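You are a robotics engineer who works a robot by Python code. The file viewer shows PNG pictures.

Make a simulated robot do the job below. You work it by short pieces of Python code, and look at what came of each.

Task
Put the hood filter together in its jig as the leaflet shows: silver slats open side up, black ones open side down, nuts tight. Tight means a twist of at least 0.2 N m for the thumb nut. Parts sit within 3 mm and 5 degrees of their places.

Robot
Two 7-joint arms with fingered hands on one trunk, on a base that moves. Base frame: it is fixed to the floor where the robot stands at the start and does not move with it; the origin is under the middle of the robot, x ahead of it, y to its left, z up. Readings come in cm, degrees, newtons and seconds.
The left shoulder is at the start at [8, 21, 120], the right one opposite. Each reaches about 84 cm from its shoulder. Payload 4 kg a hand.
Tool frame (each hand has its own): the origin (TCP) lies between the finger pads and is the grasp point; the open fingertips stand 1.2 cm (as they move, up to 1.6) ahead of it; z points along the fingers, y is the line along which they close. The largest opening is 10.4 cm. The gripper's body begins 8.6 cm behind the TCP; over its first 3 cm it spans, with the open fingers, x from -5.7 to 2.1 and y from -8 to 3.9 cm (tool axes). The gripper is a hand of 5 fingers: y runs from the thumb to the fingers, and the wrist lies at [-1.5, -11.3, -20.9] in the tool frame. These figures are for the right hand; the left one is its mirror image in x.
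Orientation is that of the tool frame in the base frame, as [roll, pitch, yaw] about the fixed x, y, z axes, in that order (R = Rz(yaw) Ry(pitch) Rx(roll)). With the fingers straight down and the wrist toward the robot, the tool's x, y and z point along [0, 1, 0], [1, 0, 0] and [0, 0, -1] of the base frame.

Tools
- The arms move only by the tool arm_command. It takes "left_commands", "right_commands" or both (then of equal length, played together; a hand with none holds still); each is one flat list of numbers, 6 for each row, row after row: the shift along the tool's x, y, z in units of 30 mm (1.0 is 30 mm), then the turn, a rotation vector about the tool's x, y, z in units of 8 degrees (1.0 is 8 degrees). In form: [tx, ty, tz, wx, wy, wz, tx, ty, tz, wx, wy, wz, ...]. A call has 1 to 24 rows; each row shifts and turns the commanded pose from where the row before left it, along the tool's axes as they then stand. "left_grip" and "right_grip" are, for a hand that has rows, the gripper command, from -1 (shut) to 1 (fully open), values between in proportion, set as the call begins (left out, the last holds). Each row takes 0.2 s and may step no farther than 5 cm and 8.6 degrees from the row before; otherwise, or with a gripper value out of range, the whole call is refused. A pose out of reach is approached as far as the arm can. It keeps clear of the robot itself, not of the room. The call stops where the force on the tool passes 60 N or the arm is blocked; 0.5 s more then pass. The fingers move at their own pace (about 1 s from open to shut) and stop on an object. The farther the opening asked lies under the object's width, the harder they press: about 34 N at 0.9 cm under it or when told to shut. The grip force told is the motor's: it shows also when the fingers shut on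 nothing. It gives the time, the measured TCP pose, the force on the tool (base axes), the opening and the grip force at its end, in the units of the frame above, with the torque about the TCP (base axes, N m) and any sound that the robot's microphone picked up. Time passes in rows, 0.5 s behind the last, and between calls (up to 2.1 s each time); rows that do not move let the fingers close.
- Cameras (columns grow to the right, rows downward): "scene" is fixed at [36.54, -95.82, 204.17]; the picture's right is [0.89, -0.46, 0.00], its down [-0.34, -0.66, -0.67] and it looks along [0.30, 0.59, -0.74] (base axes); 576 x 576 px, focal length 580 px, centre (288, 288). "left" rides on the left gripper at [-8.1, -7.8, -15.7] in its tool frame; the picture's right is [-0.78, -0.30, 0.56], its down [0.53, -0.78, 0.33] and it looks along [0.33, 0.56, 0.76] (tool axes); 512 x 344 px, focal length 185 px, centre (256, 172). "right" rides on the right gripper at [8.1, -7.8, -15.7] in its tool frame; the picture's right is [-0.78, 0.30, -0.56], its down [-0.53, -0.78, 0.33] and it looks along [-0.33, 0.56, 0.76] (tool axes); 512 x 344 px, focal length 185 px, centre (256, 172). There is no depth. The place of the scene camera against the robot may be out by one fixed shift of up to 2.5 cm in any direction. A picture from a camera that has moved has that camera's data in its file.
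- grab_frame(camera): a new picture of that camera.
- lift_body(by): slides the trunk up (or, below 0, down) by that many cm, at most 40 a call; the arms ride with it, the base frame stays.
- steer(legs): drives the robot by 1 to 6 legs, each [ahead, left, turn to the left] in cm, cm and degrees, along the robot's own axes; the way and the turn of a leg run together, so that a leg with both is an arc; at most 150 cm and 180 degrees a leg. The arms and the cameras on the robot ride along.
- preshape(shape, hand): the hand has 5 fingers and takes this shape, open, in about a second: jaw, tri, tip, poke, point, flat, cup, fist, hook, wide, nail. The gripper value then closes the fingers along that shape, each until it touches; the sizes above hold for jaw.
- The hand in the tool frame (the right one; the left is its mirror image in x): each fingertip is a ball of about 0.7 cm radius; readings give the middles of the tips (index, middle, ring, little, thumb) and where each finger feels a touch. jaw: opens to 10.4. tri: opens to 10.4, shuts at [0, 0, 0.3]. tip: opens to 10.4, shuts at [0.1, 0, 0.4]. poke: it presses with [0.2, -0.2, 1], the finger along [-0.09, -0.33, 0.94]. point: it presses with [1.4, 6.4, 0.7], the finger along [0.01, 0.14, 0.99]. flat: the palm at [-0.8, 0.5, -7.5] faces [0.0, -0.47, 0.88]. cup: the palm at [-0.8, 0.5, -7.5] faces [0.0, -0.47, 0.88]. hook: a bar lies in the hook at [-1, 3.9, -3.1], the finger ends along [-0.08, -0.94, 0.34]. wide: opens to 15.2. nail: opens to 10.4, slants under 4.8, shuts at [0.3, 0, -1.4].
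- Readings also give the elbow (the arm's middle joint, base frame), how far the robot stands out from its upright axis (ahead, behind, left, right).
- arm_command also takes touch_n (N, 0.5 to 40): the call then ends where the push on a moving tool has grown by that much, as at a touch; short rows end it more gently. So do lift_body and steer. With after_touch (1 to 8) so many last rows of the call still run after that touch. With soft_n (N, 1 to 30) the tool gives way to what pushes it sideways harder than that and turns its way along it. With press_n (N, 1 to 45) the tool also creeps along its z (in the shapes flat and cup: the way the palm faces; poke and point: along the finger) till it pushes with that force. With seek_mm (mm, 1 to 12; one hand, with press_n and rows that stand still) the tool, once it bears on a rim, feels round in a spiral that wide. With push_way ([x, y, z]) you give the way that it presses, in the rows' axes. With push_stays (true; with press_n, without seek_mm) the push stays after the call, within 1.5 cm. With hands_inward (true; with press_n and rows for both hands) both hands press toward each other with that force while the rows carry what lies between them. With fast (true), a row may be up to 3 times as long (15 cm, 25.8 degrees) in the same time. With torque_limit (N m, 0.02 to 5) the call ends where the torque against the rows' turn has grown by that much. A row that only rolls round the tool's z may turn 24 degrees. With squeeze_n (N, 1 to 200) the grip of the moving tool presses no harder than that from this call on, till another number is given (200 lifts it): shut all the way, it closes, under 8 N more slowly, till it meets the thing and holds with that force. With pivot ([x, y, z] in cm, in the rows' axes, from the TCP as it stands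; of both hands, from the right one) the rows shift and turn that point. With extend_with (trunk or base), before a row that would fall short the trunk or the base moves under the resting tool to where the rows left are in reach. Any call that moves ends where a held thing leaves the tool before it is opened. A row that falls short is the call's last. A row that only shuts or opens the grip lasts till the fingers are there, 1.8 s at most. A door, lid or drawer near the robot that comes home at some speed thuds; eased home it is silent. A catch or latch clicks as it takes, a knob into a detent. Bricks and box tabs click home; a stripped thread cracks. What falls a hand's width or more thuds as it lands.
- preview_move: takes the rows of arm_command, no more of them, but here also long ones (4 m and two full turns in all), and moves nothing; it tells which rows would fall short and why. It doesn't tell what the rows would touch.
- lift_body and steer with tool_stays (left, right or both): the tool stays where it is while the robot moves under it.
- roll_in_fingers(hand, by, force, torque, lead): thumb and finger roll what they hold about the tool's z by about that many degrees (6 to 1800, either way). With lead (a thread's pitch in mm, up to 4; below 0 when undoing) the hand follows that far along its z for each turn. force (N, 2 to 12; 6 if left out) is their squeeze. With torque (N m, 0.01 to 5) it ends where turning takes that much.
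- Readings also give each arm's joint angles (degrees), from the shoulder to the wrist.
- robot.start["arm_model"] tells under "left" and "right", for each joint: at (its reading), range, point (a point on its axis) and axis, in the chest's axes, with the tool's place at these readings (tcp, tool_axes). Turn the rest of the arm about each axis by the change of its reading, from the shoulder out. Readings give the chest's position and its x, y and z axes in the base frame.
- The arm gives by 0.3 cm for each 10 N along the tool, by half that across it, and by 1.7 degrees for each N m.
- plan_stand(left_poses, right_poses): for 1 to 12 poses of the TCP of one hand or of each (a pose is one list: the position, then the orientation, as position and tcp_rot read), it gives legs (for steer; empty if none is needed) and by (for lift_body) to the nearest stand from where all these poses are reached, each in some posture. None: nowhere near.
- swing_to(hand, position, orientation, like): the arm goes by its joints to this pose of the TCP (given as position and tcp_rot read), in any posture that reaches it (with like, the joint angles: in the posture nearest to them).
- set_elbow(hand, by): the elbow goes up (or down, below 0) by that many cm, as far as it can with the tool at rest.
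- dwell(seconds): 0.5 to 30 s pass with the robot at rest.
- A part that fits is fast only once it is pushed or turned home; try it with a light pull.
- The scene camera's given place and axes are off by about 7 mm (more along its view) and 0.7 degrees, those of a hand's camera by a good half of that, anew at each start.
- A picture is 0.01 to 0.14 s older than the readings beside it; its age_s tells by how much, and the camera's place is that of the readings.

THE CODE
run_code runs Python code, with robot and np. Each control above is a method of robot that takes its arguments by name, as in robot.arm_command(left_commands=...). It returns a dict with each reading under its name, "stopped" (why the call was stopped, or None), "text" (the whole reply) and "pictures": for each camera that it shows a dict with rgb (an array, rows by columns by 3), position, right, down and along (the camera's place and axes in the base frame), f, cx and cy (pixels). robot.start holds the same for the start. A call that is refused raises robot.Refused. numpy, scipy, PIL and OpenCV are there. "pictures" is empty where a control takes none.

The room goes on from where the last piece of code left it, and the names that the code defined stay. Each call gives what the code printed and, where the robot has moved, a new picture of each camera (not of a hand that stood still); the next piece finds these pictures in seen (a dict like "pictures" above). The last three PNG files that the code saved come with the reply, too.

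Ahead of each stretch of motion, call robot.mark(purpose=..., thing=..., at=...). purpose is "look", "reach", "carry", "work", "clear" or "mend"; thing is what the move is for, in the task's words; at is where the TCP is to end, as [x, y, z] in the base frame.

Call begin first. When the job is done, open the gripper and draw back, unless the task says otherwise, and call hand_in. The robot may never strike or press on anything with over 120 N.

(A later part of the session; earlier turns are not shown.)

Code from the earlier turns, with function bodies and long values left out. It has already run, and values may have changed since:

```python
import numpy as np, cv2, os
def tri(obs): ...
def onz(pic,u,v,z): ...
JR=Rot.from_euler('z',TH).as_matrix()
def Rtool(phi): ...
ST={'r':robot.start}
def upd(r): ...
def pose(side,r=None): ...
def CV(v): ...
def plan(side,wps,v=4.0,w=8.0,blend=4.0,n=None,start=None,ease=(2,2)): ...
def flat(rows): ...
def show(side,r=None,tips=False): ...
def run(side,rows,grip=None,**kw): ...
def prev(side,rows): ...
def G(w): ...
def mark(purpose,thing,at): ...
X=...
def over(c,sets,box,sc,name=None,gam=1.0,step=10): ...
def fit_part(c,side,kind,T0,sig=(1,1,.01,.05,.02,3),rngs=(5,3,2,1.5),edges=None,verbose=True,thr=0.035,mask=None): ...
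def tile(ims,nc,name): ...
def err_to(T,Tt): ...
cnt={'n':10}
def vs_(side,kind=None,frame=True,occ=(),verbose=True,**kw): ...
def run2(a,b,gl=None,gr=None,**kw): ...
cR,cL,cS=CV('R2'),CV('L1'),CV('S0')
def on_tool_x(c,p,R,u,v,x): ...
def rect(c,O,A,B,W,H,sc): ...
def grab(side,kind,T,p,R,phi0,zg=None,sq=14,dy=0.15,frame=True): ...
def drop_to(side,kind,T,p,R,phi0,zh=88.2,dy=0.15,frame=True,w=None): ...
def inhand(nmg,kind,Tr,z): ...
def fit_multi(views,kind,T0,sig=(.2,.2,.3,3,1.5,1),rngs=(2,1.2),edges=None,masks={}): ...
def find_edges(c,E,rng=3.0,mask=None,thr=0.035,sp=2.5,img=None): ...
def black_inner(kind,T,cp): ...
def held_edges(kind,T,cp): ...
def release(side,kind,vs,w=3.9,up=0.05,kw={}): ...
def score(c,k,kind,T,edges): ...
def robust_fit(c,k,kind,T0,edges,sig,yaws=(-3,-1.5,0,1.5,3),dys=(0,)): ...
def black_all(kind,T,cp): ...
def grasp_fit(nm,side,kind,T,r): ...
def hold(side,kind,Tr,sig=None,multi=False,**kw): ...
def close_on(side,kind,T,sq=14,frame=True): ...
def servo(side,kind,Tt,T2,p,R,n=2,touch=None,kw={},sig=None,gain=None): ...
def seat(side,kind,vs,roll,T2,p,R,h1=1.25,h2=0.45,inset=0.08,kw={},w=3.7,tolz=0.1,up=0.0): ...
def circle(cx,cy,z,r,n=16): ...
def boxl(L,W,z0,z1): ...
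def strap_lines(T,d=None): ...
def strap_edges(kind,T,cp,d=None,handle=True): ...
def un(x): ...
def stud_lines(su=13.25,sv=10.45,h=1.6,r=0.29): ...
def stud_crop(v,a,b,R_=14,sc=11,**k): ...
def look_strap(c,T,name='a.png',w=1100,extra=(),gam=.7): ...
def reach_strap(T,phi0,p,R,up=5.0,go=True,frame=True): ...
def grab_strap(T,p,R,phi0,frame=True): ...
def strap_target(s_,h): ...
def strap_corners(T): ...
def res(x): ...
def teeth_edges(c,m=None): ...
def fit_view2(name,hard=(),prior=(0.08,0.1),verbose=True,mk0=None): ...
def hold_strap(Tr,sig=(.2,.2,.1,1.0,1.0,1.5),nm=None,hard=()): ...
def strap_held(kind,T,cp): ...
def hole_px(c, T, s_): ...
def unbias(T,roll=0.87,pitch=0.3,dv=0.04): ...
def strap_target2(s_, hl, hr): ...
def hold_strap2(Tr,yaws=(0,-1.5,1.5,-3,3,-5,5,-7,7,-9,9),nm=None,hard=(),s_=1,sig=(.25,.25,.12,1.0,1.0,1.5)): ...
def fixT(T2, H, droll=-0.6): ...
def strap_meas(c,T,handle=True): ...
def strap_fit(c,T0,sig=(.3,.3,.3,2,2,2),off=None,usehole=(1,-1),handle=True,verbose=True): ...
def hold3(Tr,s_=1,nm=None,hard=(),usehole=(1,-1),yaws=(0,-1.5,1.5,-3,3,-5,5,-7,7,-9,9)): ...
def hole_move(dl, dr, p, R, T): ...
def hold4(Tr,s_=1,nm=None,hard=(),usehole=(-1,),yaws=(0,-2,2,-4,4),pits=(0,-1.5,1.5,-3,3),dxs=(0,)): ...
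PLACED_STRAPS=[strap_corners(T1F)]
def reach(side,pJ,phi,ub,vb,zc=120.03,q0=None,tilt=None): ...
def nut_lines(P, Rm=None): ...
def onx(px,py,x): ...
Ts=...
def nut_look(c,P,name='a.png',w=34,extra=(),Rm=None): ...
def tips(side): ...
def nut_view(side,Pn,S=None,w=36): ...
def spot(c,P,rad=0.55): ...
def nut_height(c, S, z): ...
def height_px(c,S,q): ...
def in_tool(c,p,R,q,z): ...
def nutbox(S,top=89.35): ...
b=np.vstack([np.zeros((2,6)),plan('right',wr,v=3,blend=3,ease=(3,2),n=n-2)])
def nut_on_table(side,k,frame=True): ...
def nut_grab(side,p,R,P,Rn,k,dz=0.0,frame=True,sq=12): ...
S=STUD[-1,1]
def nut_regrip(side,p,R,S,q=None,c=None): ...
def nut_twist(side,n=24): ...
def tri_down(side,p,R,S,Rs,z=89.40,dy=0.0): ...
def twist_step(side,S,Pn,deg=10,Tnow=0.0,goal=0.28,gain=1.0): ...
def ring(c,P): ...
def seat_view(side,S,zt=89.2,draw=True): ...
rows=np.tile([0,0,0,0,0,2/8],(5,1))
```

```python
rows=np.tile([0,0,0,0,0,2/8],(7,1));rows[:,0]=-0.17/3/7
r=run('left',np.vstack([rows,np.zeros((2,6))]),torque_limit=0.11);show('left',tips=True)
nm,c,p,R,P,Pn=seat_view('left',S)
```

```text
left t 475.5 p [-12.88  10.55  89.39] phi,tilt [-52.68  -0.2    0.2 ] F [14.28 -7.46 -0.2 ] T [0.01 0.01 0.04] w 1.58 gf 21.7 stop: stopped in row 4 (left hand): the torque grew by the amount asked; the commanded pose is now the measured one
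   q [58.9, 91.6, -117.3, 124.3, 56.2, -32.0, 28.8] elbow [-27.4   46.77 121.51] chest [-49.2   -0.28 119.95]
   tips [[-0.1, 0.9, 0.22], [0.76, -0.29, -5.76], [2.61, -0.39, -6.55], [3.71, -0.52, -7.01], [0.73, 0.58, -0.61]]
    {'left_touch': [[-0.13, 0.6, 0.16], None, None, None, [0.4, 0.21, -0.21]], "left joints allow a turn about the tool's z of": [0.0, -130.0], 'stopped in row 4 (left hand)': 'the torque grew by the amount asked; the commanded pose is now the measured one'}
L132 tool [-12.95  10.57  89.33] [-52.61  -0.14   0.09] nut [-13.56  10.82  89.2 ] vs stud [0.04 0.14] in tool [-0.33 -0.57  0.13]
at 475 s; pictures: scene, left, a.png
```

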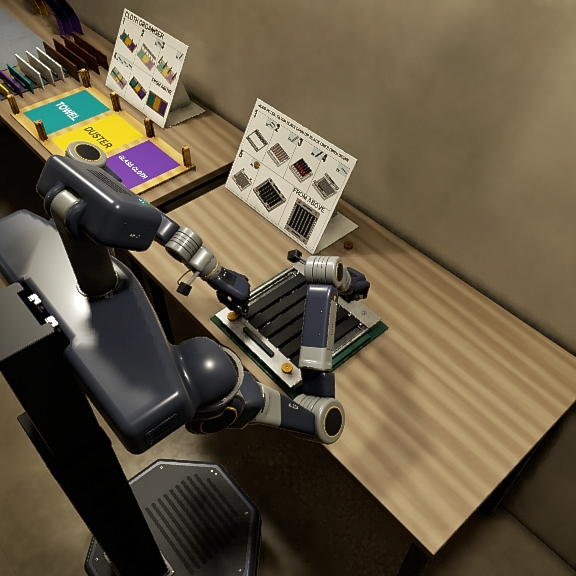

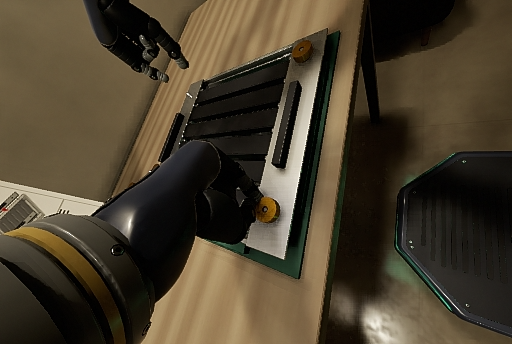

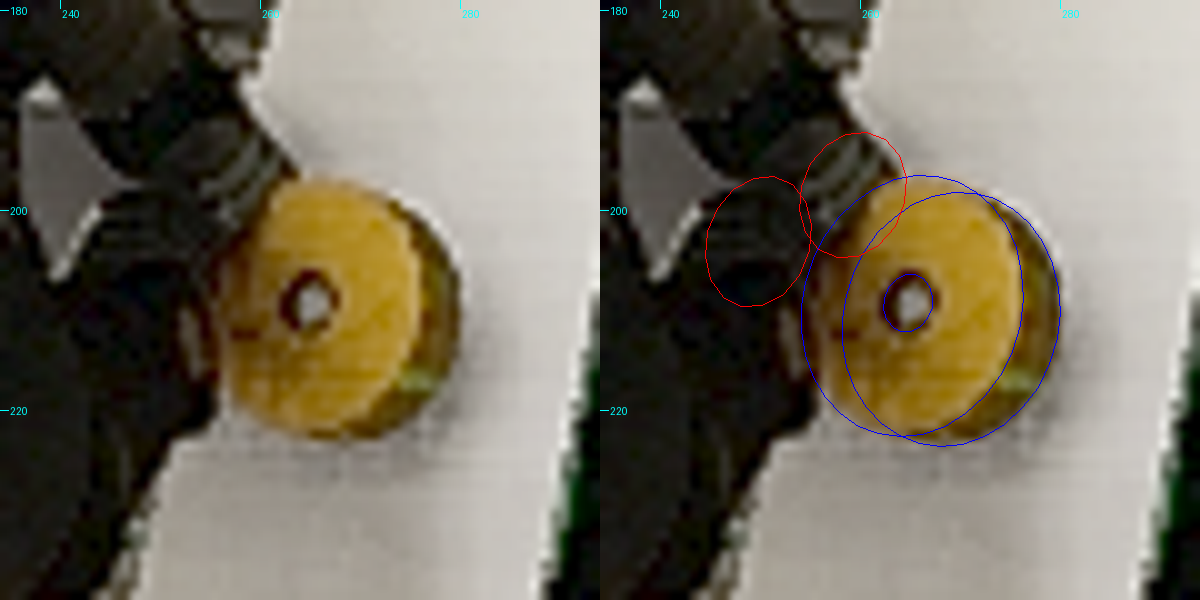

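```python
pl,Rl=pose('left');pr,Rr=pose('right');Pnl=P.copy()
for phi in(60,45,30,15,0):
    q,e,m,el=reach('right',[P[0],P[1],89.3],phi,-50,0,q0=[0,30,-45,100,0,-90,40]);print(phi,q.round(0),'err %.2f margin %.0f'%(e,m),el)
Rs=Rtool(40);top_=np.array([P[0],P[1],91.6])
wl=[(pl+[0.3,-0.15,0.15],Rl),(pl+[0.3,-0.15,4.5],Rl),(np.array([-5,36,97.]),Rtool(-35))]
a1=plan('left',[wl[0],(pl+[0.3,-0.15,2.2],Rl)],v=0.8,blend=0.25,ease=(2,0))
a2=plan('left',wl[1:],v=3.5,start=(pl+[0.3,-0.15,2.2],Rl),blend=2,ease=(2,2))
b2=plan('right',[(top_+[2,-2,3],Rs),(top_,Rs)],v=3,blend=2,ease=(2,3))
n=max(len(a2),len(b2)+3)
a2=np.vstack([a2,np.zeros((n-len(a2),6))]);b2=np.vstack([np.zeros((n-len(b2),6)),b2]);print(len(a1),n)
tx=robot.preview_move(left_commands=flat(np.vstack([a1,a2])),right_commands=flat(np.vstack([np.zeros((len(a1),6)),b2])))['text'];print(tx[:400])
```

```text
60 [  7.  37. -66. 104.  31. -79.  11.] err 0.00 margin 36 [-25.03 -25.15  95.76]
45 [  0.  33. -61. 106.  16. -85.  25.] err 0.00 margin 30 [-26.86 -22.97  94.3 ]
30 [-10.  29. -53. 106.   2. -92.  37.] err 0.00 margin 23 [-28.61 -20.26  93.27]
15 [-26.  27. -40. 103. -11. -99.  46.] err 0.00 margin 16 [-30.65 -17.03  92.59]
0 [ -45.   26.  -21.   98.  -24. -104.   54.] err 0.00 margin 11 [-33.27 -13.39  92.38]
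4 15
every row is in reach
left fingertips at the last pose, as now bent (base frame): [[69.5, 22.5, 96.7], [68.7, 23.7, 102.7], [69.2, 25.5, 103.4], [69.5, 26.5, 103.9], [69.5, 23.3, 97.5]]
right fingertips at the last pose, as now bent (base frame): [[68.9, -1.4, 91.3], [67.8, -4.5, 96.5], [69.0, -5.6, 97.3], [69.8, -6.3, 97.9], [65.6, -5.8, 91.4]]
at 475 s; pictures: scene
```

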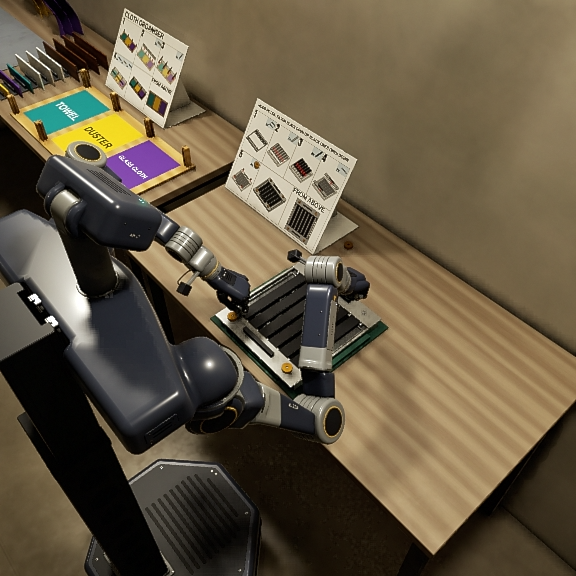

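```python
mark('clear','thumb nut',[-5,36,97])
r=run('left',a1);show('left',tips=True)
mark('mend','thumb nut',top_-[0,0,2.3])
r=run2(a2,b2,gl=G(4.0),gr=G(3.6));show('left');show('right',tips=True)
nm,c,p,R,P,Pn=seat_view('right',Pnl)
print('triangulated top',tri([(CV(n_),*ring(CV(n_),Pnl)) for n_ in('L127','L128','L131',nm)]))
```

```text
left t 476.7 p [-13.04  10.65  90.39] phi,tilt [-52.78  -0.1   -0.1 ] F [ 0.65 -0.27 -0.4 ] T [0.01 0.01 0.05] w 0.32 gf 21.7 stop: stopped in row 4 (left hand): the held thing left the tool; the commanded pose is now the measured one
   q [58.2, 93.7, -115.8, 124.4, 59.9, -31.8, 27.9] elbow [-27.28  46.78 122.63] chest [-49.59  -0.16 119.95]
   tips [[-0.38, -0.78, -0.24], [0.74, -0.19, -5.8], [2.61, -0.39, -6.55], [3.71, -0.52, -7.01], [0.58, 0.51, -0.35]]
    {"left joints allow a turn about the tool's z of": [0.0, -130.0], 'stopped in row 4 (left hand)': 'the held thing left the tool; the commanded pose is now the measured one'}
left t 480.0 p [-5.36 36.24 95.78] phi,tilt [-34.98   0.2   -0.3 ] F [-0.05  0.22 -0.5 ] T [ 0.02  0.01 -0.01] w 3.82 gf 0.1 stop: None
   q [88.1, 95.3, -101.4, 98.0, 114.9, -45.9, -35.8] elbow [-42.4   50.74 123.09] chest [-49.65   0.03 120.06]
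    {"left joints allow a turn about the tool's z of": [150.0, -10.0], "right joints allow a turn about the tool's z of": [40.0, -210.0]}
right t 480.0 p [-13.66  11.05  91.78] phi,tilt [40.12 -0.3  -0.2 ] F [-0.24 -0.14  0.4 ] T [-0.   -0.01  0.01] w 3.73 gf 0.0 stop: None
   q [-4.7, 35.9, -58.5, 108.0, 13.9, -92.0, 31.7] elbow [-25.26 -21.78  94.98] chest [-49.65   0.03 120.06]
   tips [[0.0, 2.52, 0.42], [-0.88, -0.37, -4.85], [-2.55, -0.69, -5.63], [-3.57, -0.8, -6.19], [0.04, -2.58, 0.31]]
    {"left joints allow a turn about the tool's z of": [150.0, -10.0], "right joints allow a turn about the tool's z of": [40.0, -210.0]}
R133 tool [-13.79  11.16  91.75] [40.05 -0.34 -0.16] nut [-13.59  10.83  89.2 ] vs stud [-0.03  0.  ] in tool [-0.37 -0.08  2.55]
triangulated top (array([-13.71,  10.84,  89.42]), [array([-0.2,  0.2]), array([ 0.1, -0.3]), array([ 0.2, -0. ]), array([ 0.1, -0. ])])
at 480 s; pictures: scene, right, left, a.png
```

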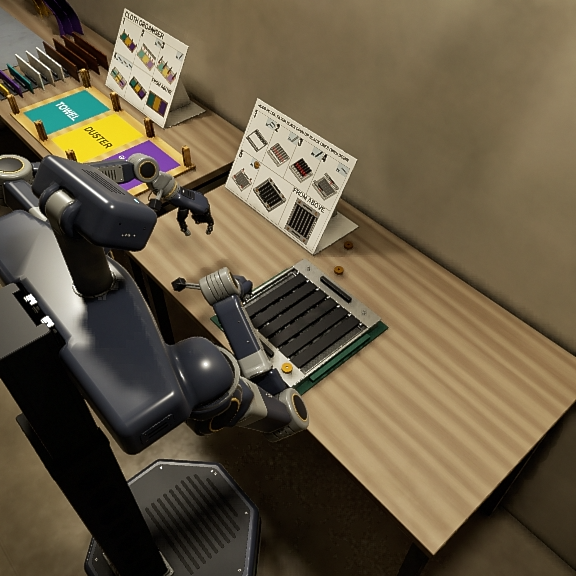

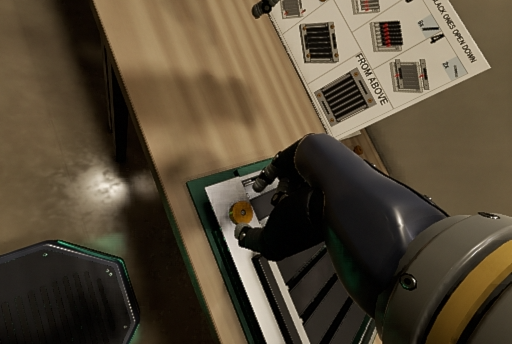

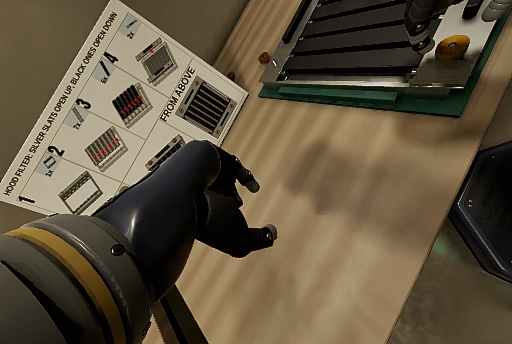

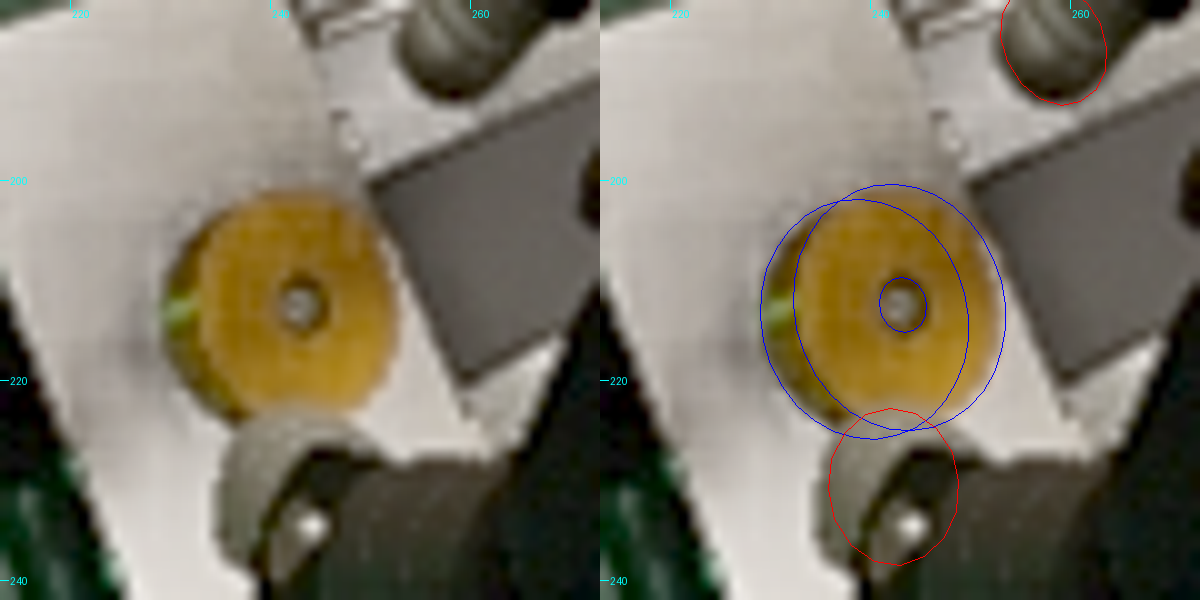

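```python
nmL,cL,pL,RL=vs_('left',frame=False);cL=fit_view2(nmL,hard=PLACED_STRAPS)
qL=ring(cL,Pnl);X,e=tri([(CV(n_),*ring(CV(n_),Pnl)) for n_ in('L127','L128','L131',nm)]+[(cL,*qL)]*3);print(X,e)
b=(420,15,490,85)
tile([over(cL,[],b,9,gam=.6),over(cL,[(nut_lines(X),(0,0,255)),(strap_lines(strap_target(-1,0.15)),(255,0,0))],b,9,gam=.6)],2,'a.png')
Ts=fit_part(cL,'L','strap',strap_target(-1,0.15),edges=strap_edges,sig=(.2,.2,.2,.1,.1,.5),rngs=(2,1.5));print(err_to(Ts,strap_target(-1,0)))
```

```text
Traceback (most recent call last):
  File "code160", line 1, in <module>
    nmL,cL,pL,RL=vs_('left',frame=False);cL=fit_view2(nmL,hard=PLACED_STRAPS)
                                            ~~~~~~~~~^^^^^^^^^^^^^^^^^^^^^^^^
  File "code89", line 16, in fit_view2
    E1=frame_edges(c,ledge=False);E2=teeth_edges(c);M=find_edges(c,E1,rng,mk)+[(m[0]+len(E1),)+m[1:] for m in find_edges(c,E2,min(rng,2),mk,0.1,sp=1.0)];E=E1+E2
                                     ~~~~~~~~~~~^^^
  File "code89", line 9, in teeth_edges
    Q=F2J(np.array([[e[0],e[1]] for e in E]),m);return [(q[0],q[1],e[2],e[3]) for q,e in zip(Q,E)]
  File "code16", line 5, in F2J
    m=m or FM;return np.asarray(p,float)@Rot.from_euler('z',m['yaw'],degrees=True).as_matrix().T+[m['cu'],m['cv'],m['z0']]
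                     ~~~~~~~~~~~~~~~~~~~^~~~~~~~~~~~~~~~~~~~~~~~~~~~~~~~~~~~~~~~~~~~~~~~~~~~~~~~
ValueError: matmul: Input operand 1 has a mismatch in its core dimension 0, with gufunc signature (n?,k),(k,m?)->(n?,m?) (size 3 is different from 0)
at 480 s; pictures: none, as the robot has not moved
```

```python
_te=teeth_edges
def teeth_edges(c,*a,**k):
    try:return _te(c,*a,**k)
    except ValueError:return []
nmL='L%d'%cnt['n'];cL=fit_view2(nmL,hard=PLACED_STRAPS)
qL=ring(cL,Pnl);X,e=tri([(CV(n_),*ring(CV(n_),Pnl)) for n_ in('L127','L128','L131',nm)]+[(cL,*qL)]*3);print(X,e)
b=(420,15,490,85)
tile([over(cL,[],b,9,gam=.6),over(cL,[(nut_lines(X),(0,0,255)),(strap_lines(strap_target(-1,0.15)),(255,0,0))],b,9,gam=.6)],2,'a.png')
Ts=fit_part(cL,'L','strap',strap_target(-1,0.15),edges=strap_edges,sig=(.2,.2,.2,.1,.1,.5),rngs=(2,1.5));print(err_to(Ts,strap_target(-1,0)))
```

```text
L134 view corr [ 0.09 -0.01  0.01 -0.01 -0.09  0.02] sd [0.05 0.05 0.06] n 230 mad 0.17 teeth []
[-13.69  10.85  89.37] [array([-0.1,  0.2]), array([ 0.2, -0.2]), array([0.2, 0.1]), array([-0.1, -0.1]), array([-0. , -0.1]), array([-0. , -0.1]), array([-0. , -0.1])]
strap at [-13.74   0.33  87.77] rpy [-0.   -0.   89.76] d [ 0.15  0.13  0.04 -0.   -0.   -0.13] edges [(0, 54, 0.05, 0.48), (2, 54, -0.01, 0.31), (3, 36, -0.01, 0.46), (4, 2, 0.08, 0.02), (6, 9, 0.13, 0.07), (7, 8, 0.4, 0.71)]
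(array([-0.13,  0.15,  0.19]), array([ 0.  , -0.  , -0.13]))
at 480 s; pictures: a.png
```

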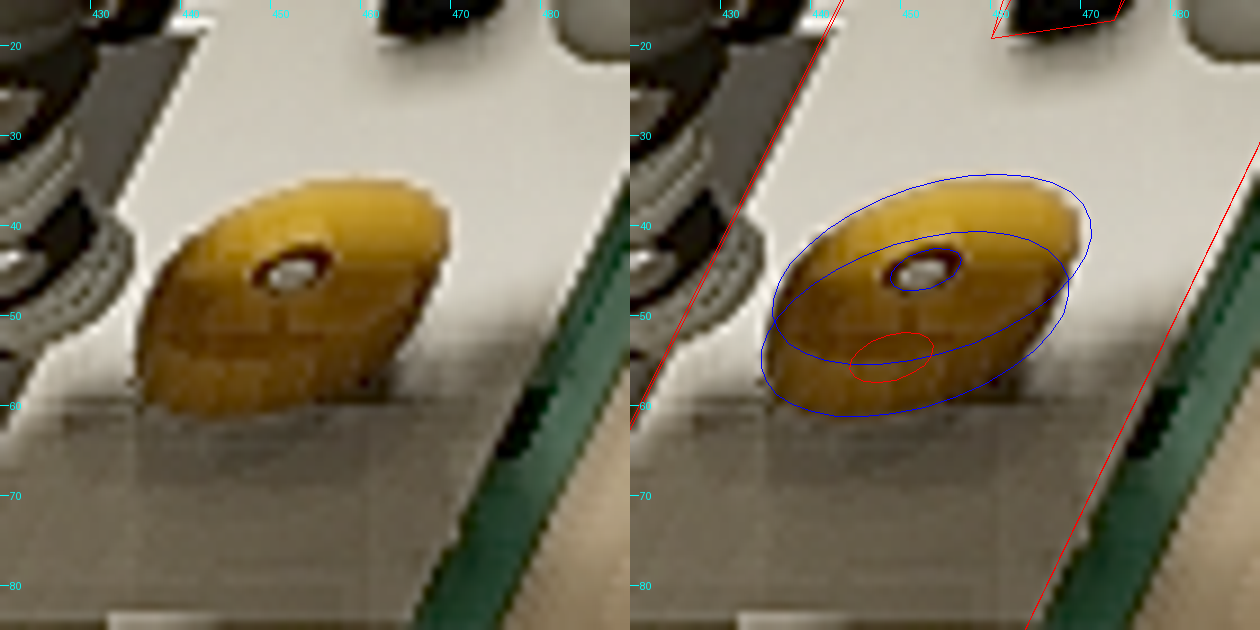

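```python
ZN=89.32
P=onz(c,*ring(c,Pnl),ZN);pp=np.array([P[0],P[1],89.30])-Rs@[0.03,-0.03,0];print(P,pp)
rows=plan('right',[(pp+[0,0,1.6],Rs),(pp,Rs)],v=0.55,start=(p,R),blend=0.4,ease=(0,2))
r=run('right',np.vstack([rows,np.zeros((1,6))]),touch_n=5);show('right',tips=True)
nm,c,p,R,P,Pn=seat_view('right',Pnl,ZN)
```

```text
[-13.66  10.84  89.32] [-13.62  10.83  89.3 ]
right t 481.7 p [-13.54  10.72  89.27] phi,tilt [40.22  0.3   0.2 ] F [ 0.61 -0.06  0.7 ] T [ 0.02 -0.04 -0.02] w 3.76 gf 0.0 stop: None
   q [-1.7, 32.6, -61.1, 106.4, 12.6, -87.8, 30.4] elbow [-26.79 -22.86  94.17] chest [-49.65   0.02 120.04]
   tips [[0.0, 2.52, 0.42], [-0.88, -0.37, -4.85], [-2.55, -0.69, -5.63], [-3.57, -0.8, -6.19], [0.04, -2.58, 0.31]]
    {'right_touch': [[0.31, 2.66, 1.26], None, None, None, None], "right joints allow a turn about the tool's z of": [50.0, -210.0]}
R135 tool [-13.62  10.9   89.26] [40.05  0.28  0.23] nut [-13.67  10.85  89.32] vs stud [-0.11  0.02] in tool [-0.01 -0.07 -0.06]
at 482 s; pictures: scene, right, a.png
```

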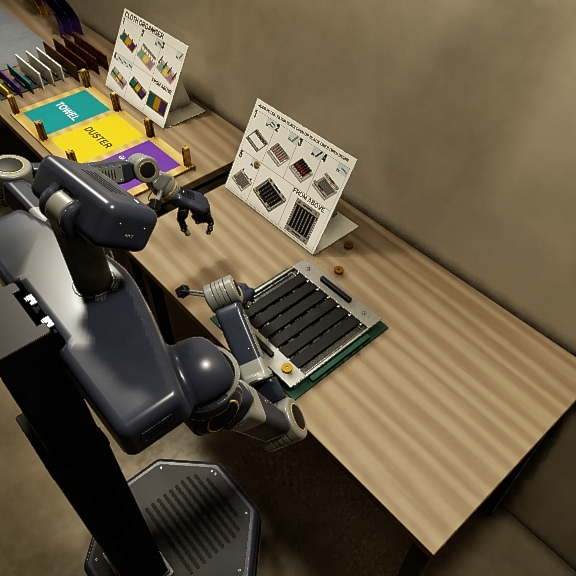

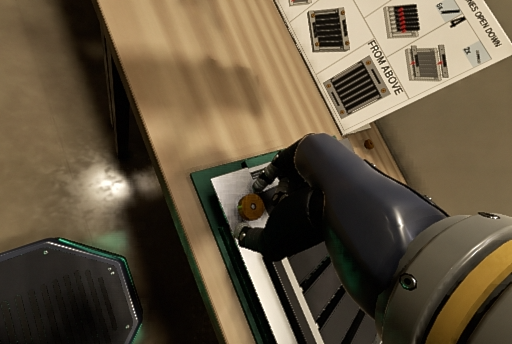

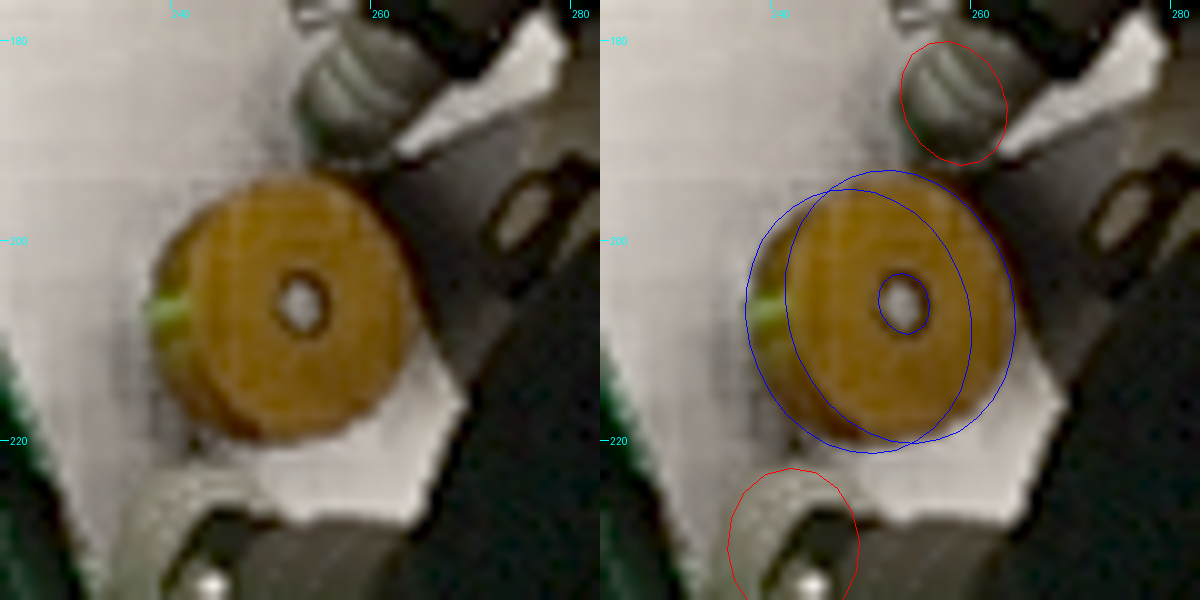

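```python
mark('work','thumb nut',pp)
r=run('right',np.vstack([[0,-0.04/3,-0.03/3,0,0,0],np.zeros((5,6))]),grip=-1,squeeze_n=25);show('right',tips=True)
T0=r['right_wrist_torque'][2];Fm=np.array(r['right_mean force'])
if np.hypot(*Fm[:2])<2.5 and r['right_gripper_force']>18:
    r=run('right',np.vstack([np.tile([0,0,0,0,0,2/8],(7,1)),np.zeros((1,6))]),torque_limit=float(0.26-T0));show('right',tips=True)
nm,c,p,R,P,Pn=seat_view('right',Pnl,ZN)
```

```text
right t 484.0 p [-14.18  11.4   89.07] phi,tilt [40.82  0.4   0.7 ] F [-4.94 13.91  0.5 ] T [0.04 0.04 0.06] w 1.16 gf 0.0 stop: None
   q [-1.9, 32.2, -61.3, 106.5, 13.0, -87.3, 30.3] elbow [-26.83 -22.64  94.17] chest [-49.69   0.44 120.02]
   tips [[0.24, 0.75, 0.2], [-0.92, -0.31, -5.78], [-2.44, -0.52, -6.47], [-3.58, -0.7, -6.86], [0.7, 0.2, -0.29]]
    {'left_mean force': [0.03, 0.02, -0.03], 'right_mean force': [-3.79, 6.13, 0.23], "right joints allow a turn about the tool's z of": [50.0, -210.0]}
R136 tool [-14.24  11.49  89.22] [40.89  0.18  0.8 ] nut [-12.61   9.97  89.32] vs stud [ 0.95 -0.85] in tool [-2.21  0.24 -0.13]
at 484 s; pictures: scene, right, a.png
```

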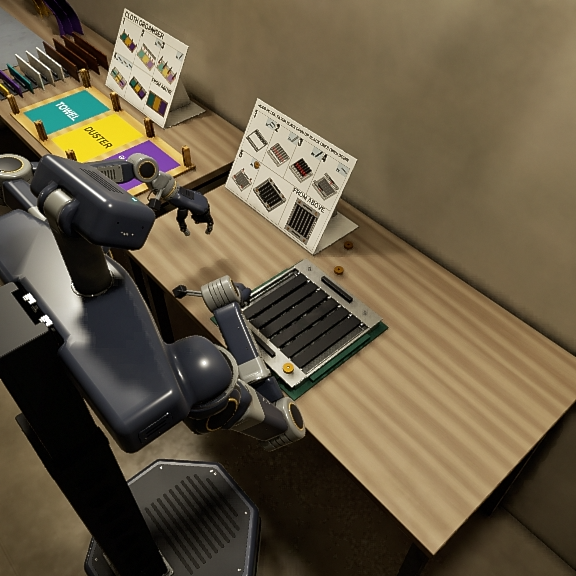

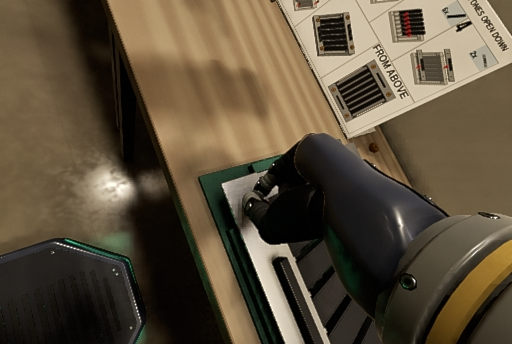

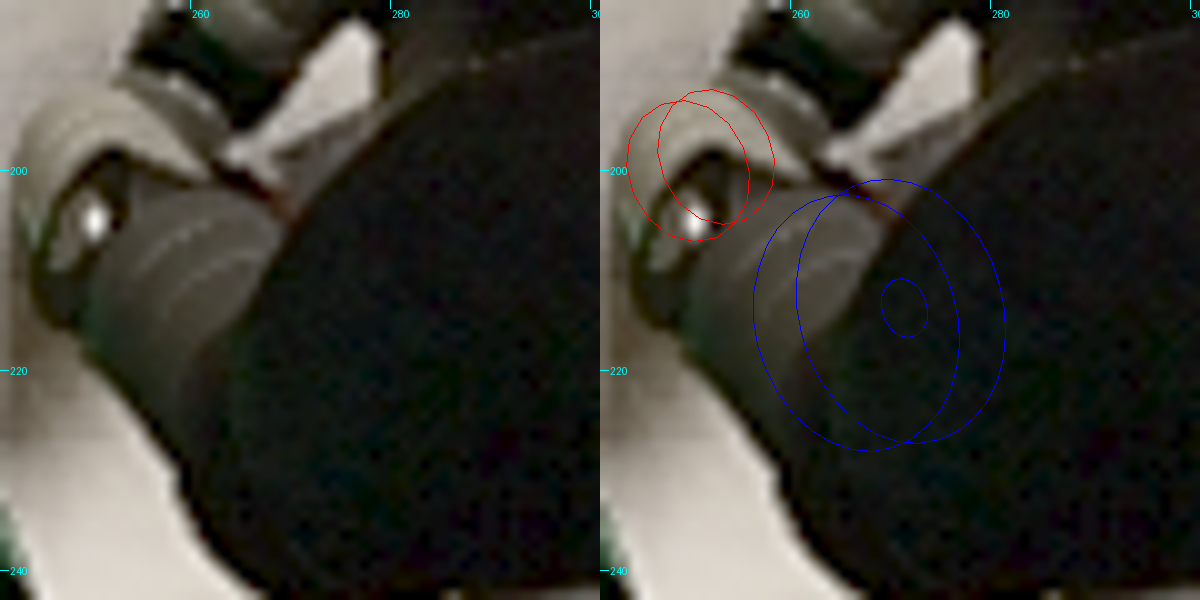

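```python
p,R=pose('right');F=np.array(ST['r']['right_wrist_force'])@JR;u_=F/np.linalg.norm(F);u_[2]=0
mark('mend','thumb nut',[Pnl[0],Pnl[1],91.5])
rows=plan('right',[(p+0.8*u_+[0,0,.15],R),(p+0.8*u_+[0,0,2.4],R)],v=0.7,start=(p,R),blend=0.3,ease=(2,1))
r=run('right',rows);show('right',tips=True)
p,R=pose('right');top_=np.array([-13.66,10.85,91.5])
r=run('right',plan('right',[(top_,Rs)],v=0.5,start=(p,R),n=4),grip=G(3.5));show('right',tips=True)
nm,c,p,R,P,Pn=seat_view('right',Pnl,ZN)
```

```text
right t 485.4 p [-14.23  11.5   90.28] phi,tilt [40.52  0.4   0.4 ] F [-1.49 -0.54  3.5 ] T [-0.01 -0.01 -0.01] w 0.5 gf 8.7 stop: stopped in row 5 (right hand): the held thing left the tool; the commanded pose is now the measured one
   q [-4.5, 34.6, -59.7, 106.2, 13.6, -89.4, 31.9] elbow [-25.76 -21.68  94.87] chest [-49.82  -0.1  119.94]
   tips [[0.14, 0.99, 0.27], [-0.86, -0.4, -5.03], [-2.55, -0.69, -5.77], [-3.55, -0.81, -6.41], [0.47, 0.18, 0.01]]
    {"right joints allow a turn about the tool's z of": [50.0, -210.0], 'stopped in row 5 (right hand)': 'the held thing left the tool; the commanded pose is now the measured one'}
right t 486.9 p [-13.5   10.96  91.35] phi,tilt [39.92  0.   -0.1 ] F [-0.19  0.05 -0.5 ] T [-0.02  0.01  0.04] w 3.48 gf 0.0 stop: None
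   q [-4.1, 35.7, -58.8, 107.3, 14.1, -91.1, 31.5] elbow [-25.56 -21.87  95.22] chest [-49.69   0.02 120.07]
   tips [[0.06, 2.43, 0.37], [-0.89, -0.42, -4.68], [-2.5, -0.72, -5.51], [-3.72, -0.82, -6.15], [-0.03, -2.6, 0.28]]
    {"right joints allow a turn about the tool's z of": [50.0, -210.0]}
R137 tool [-13.51  11.12  91.35] [39.89 -0.06 -0.05] nut [-13.45  10.63  89.32] vs stud [ 0.11 -0.19] in tool [-0.41 -0.27  2.03]
at 487 s; pictures: scene, right, a.png
```

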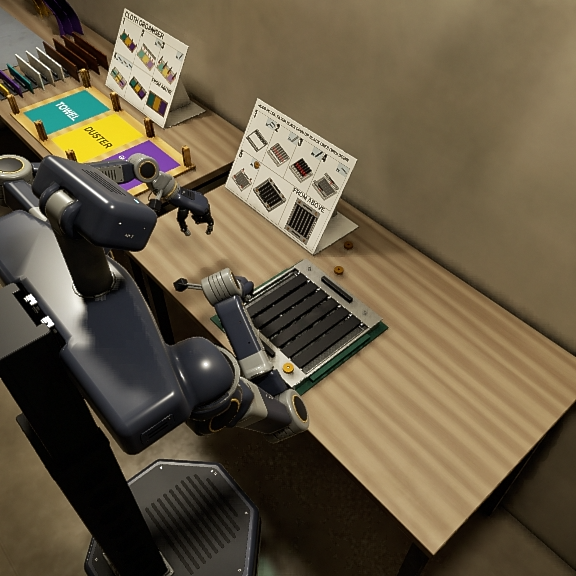

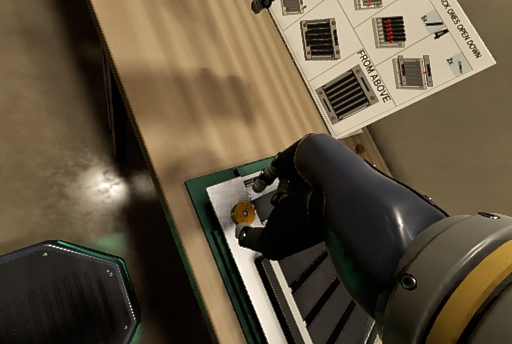

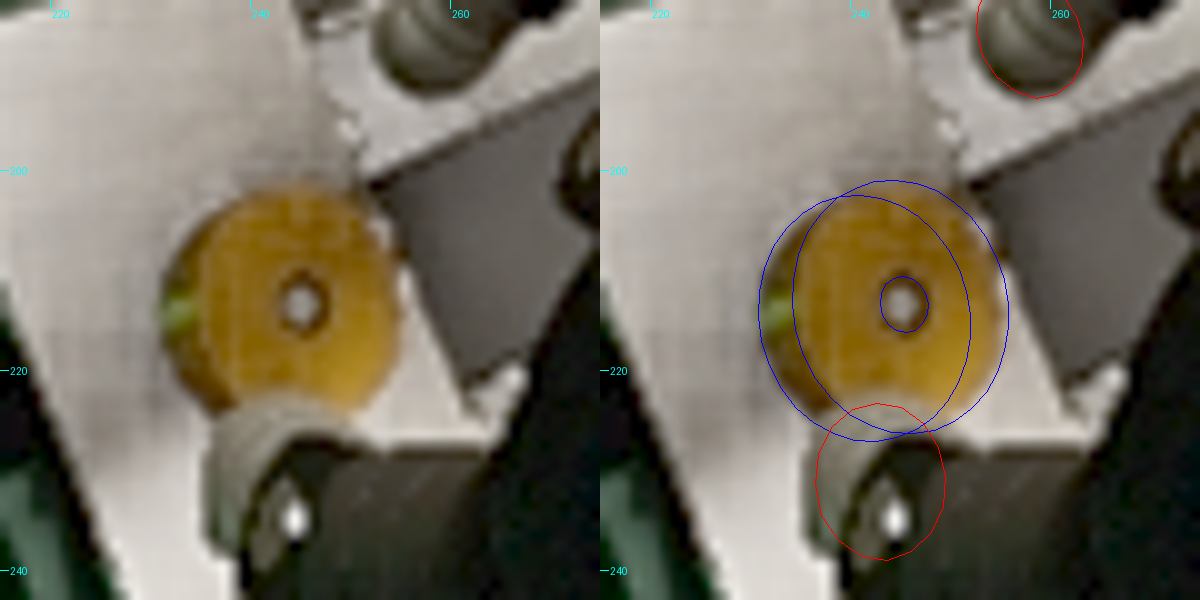

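```python
pp=np.array([P[0],P[1],89.36])-Rs@[0.03,-0.05,0];print(P,pp)
rows=plan('right',[(pp+[0,0,1.4],Rs),(pp,Rs)],v=0.5,start=(p,R),blend=0.3,ease=(0,2))
r=run('right',np.vstack([rows,np.zeros((1,6))]),touch_n=5);show('right',tips=True)
nm,c,p,R,P,Pn=seat_view('right',P,ZN)
if abs(Pn[0]-0.03)<0.12 and abs(Pn[1]+.05)<0.15:
    mark('work','thumb nut',pp)
    r=run('right',np.zeros((6,6)),grip=-1,squeeze_n=14);show('right',tips=True)
    nm,c,p,R,P,Pn=seat_view('right',P,ZN)
```

```text
[-13.45  10.63  89.32] [-13.39  10.64  89.36]
right t 488.6 p [-13.3   10.4   89.42] phi,tilt [39.92  0.   -0.1 ] F [-0.71 -0.33  0.4 ] T [-0.    0.02  0.03] w 3.48 gf 0.1 stop: None
   q [-1.5, 32.1, -60.5, 106.6, 12.0, -87.7, 29.5] elbow [-26.88 -22.59  94.02] chest [-49.7    0.02 120.07]
   tips [[0.06, 2.43, 0.37], [-0.89, -0.42, -4.68], [-2.5, -0.72, -5.51], [-3.72, -0.82, -6.15], [-0.03, -2.6, 0.28]]
    {"right joints allow a turn about the tool's z of": [50.0, -210.0]}
R138 tool [-13.38  10.61  89.34] [39.88  0.01 -0.02] nut [-13.43  10.63  89.32] vs stud [0.02 0.  ] in tool [ 0.05 -0.03  0.02]
right t 490.8 p [-13.4   10.32  89.41] phi,tilt [39.92  0.   -0.1 ] F [ 1.47 -0.7  -0.4 ] T [-0.01 -0.03 -0.02] w 2.0 gf 13.8 stop: None
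   q [-1.4, 32.0, -60.5, 106.7, 12.0, -87.8, 29.5] elbow [-27.29 -22.84  94.16] chest [-49.65   0.   120.07]
   tips [[-0.03, 1.66, 0.44], [-0.78, -0.21, -5.82], [-2.46, -0.48, -6.54], [-3.68, -0.56, -7.02], [-0.07, -1.9, 0.24]]
    {'left_mean force': [-0.03, 0.05, -0.11], 'right_mean force': [1.02, -0.33, 0.19], 'right_touch': [[0.16, 1.22, 0.31], None, None, None, [0.09, -1.39, 0.31]], "right joints allow a turn about the tool's z of": [50.0, -210.0]}
R139 tool [-13.34  10.54  89.39] [39.92 -0.01 -0.03] nut [-13.47  10.61  89.32] vs stud [-0.03 -0.02] in tool [ 0.14 -0.06  0.07]
at 491 s; pictures: scene, right, a.png
```

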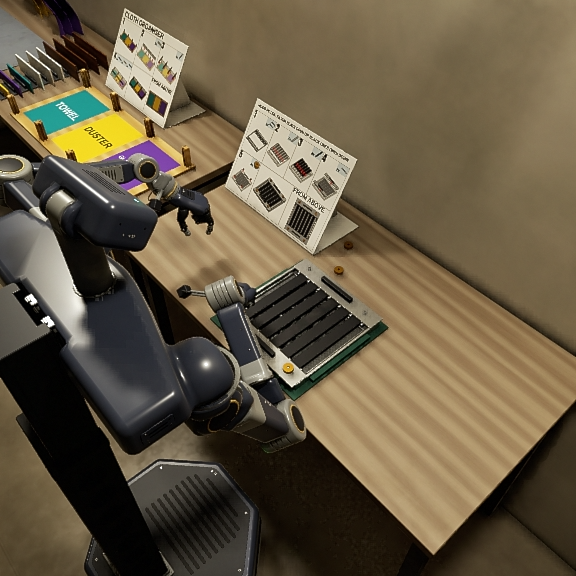

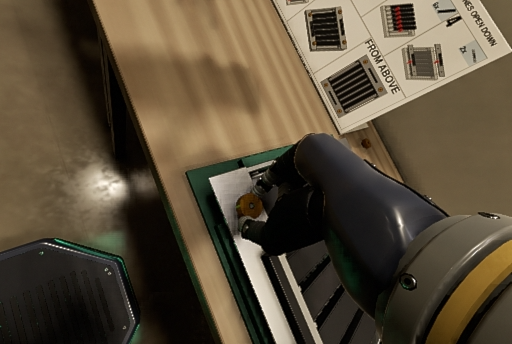

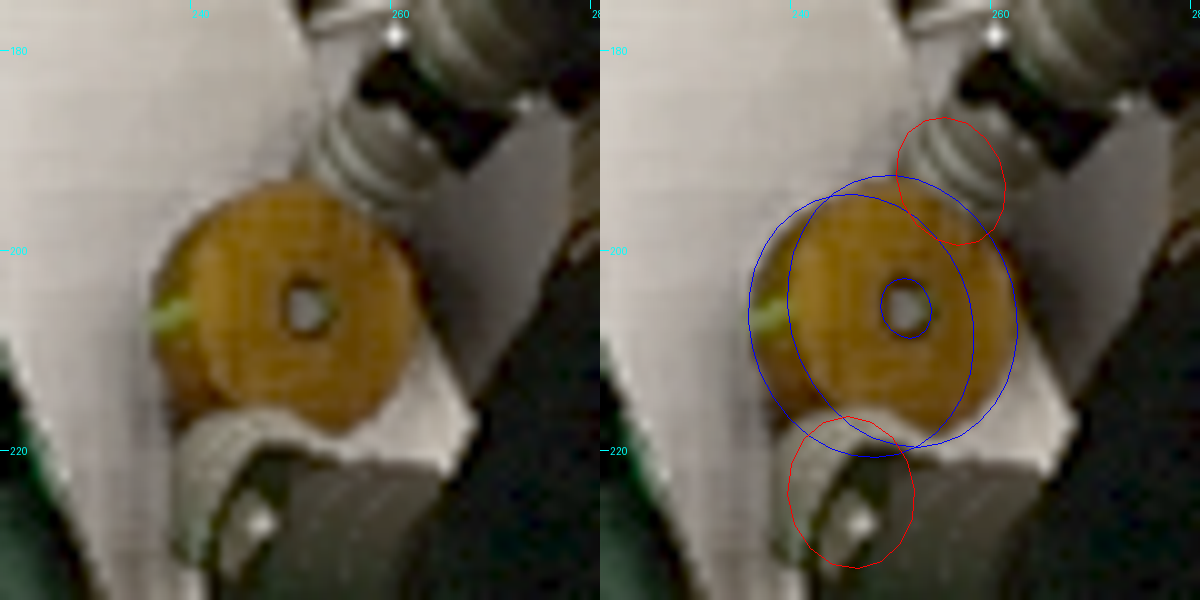

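```python
r=run('right',np.tile([0,0,0,0,0,2/8],(8,1)),torque_limit=0.27);show('right',tips=True)
nm,c,p,R,P,Pn=seat_view('right',P,ZN)
```

```text
right t 492.7 p [-13.3   10.52  89.36] phi,tilt [24.22  0.1  -0.  ] F [-0.3  -1.16 -0.2 ] T [-0.01 -0.01  0.1 ] w 1.91 gf 14.0 stop: None
   q [-8.7, 32.4, -58.7, 105.3, 2.1, -95.3, 45.9] elbow [-26.7  -20.71  94.14] chest [-49.7    0.01 120.07]
   tips [[-0.03, 1.66, 0.44], [-0.82, -0.14, -5.92], [-2.58, -0.43, -6.5], [-3.68, -0.56, -7.02], [-0.19, -1.74, 0.32]]
    {'right_touch': [[-0.01, 1.23, 0.47], None, None, None, [-0.21, -1.38, 0.28]], "right joints allow a turn about the tool's z of": [40.0, -220.0]}
R140 tool [-13.39  10.62  89.38] [24.31  0.13  0.07] nut [-13.46  10.63  89.32] vs stud [0.01 0.01] in tool [ 0.03 -0.06  0.06]
at 493 s; pictures: scene, right, a.png
```

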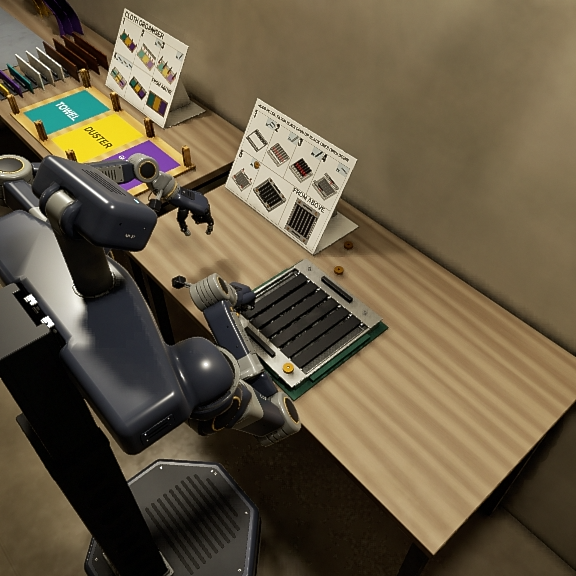

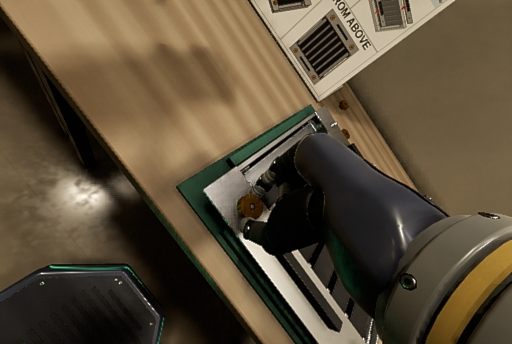

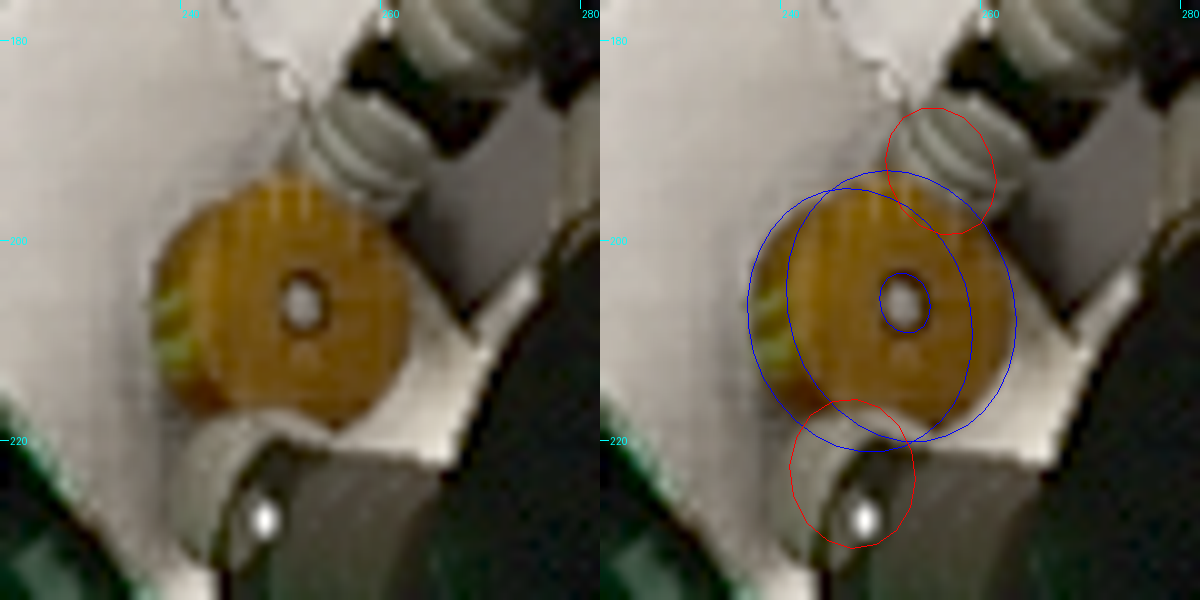

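```python
print(prev('right',np.tile([0,0,0,0,0,2/8],(20,1)))[:200])
r=run('right',np.tile([0,0,0,0,0,2.5/8],(8,1)),torque_limit=0.17);show('right',tips=True)
nm,c,p,R,P,Pn=seat_view('right',P,ZN)
```

```text
every row is in reach
right fingertips at the last pose, as now bent (base frame): [[69.5, -4.1, 88.9], [67.7, -4.9, 95.2], [67.4, -6.7, 95.8], [67.2, -7.8, 96.3], [66.1, -4.2, 89.0]]
right t 495.0 p [-13.35  10.34  89.24] phi,tilt [ 4.02  0.1  -0.3 ] F [-0.69 -4.99 -0.4 ] T [-0.01  0.    0.13] w 1.8 gf 14.5 stop: None
   q [-18.3, 35.5, -56.1, 100.2, -5.5, -106.8, 65.8] elbow [-25.85 -17.82  94.69] chest [-49.71   0.04 120.01]
   tips [[0.01, 1.4, 0.27], [-0.82, -0.14, -5.92], [-2.62, -0.45, -6.56], [-3.62, -0.52, -7.0], [-0.03, -1.76, 0.24]]
    {'right_touch': [[0.15, 1.08, 0.25], None, None, None, [0.23, -1.32, 0.17]], "right joints allow a turn about the tool's z of": [20.0, -240.0]}
R141 tool [-13.33  10.47  89.37] [ 4.06  0.04 -0.18] nut [-13.49  10.8   89.32] vs stud [-0.03  0.17] in tool [ 0.34 -0.13  0.04]
at 495 s; pictures: scene, right, a.png
```

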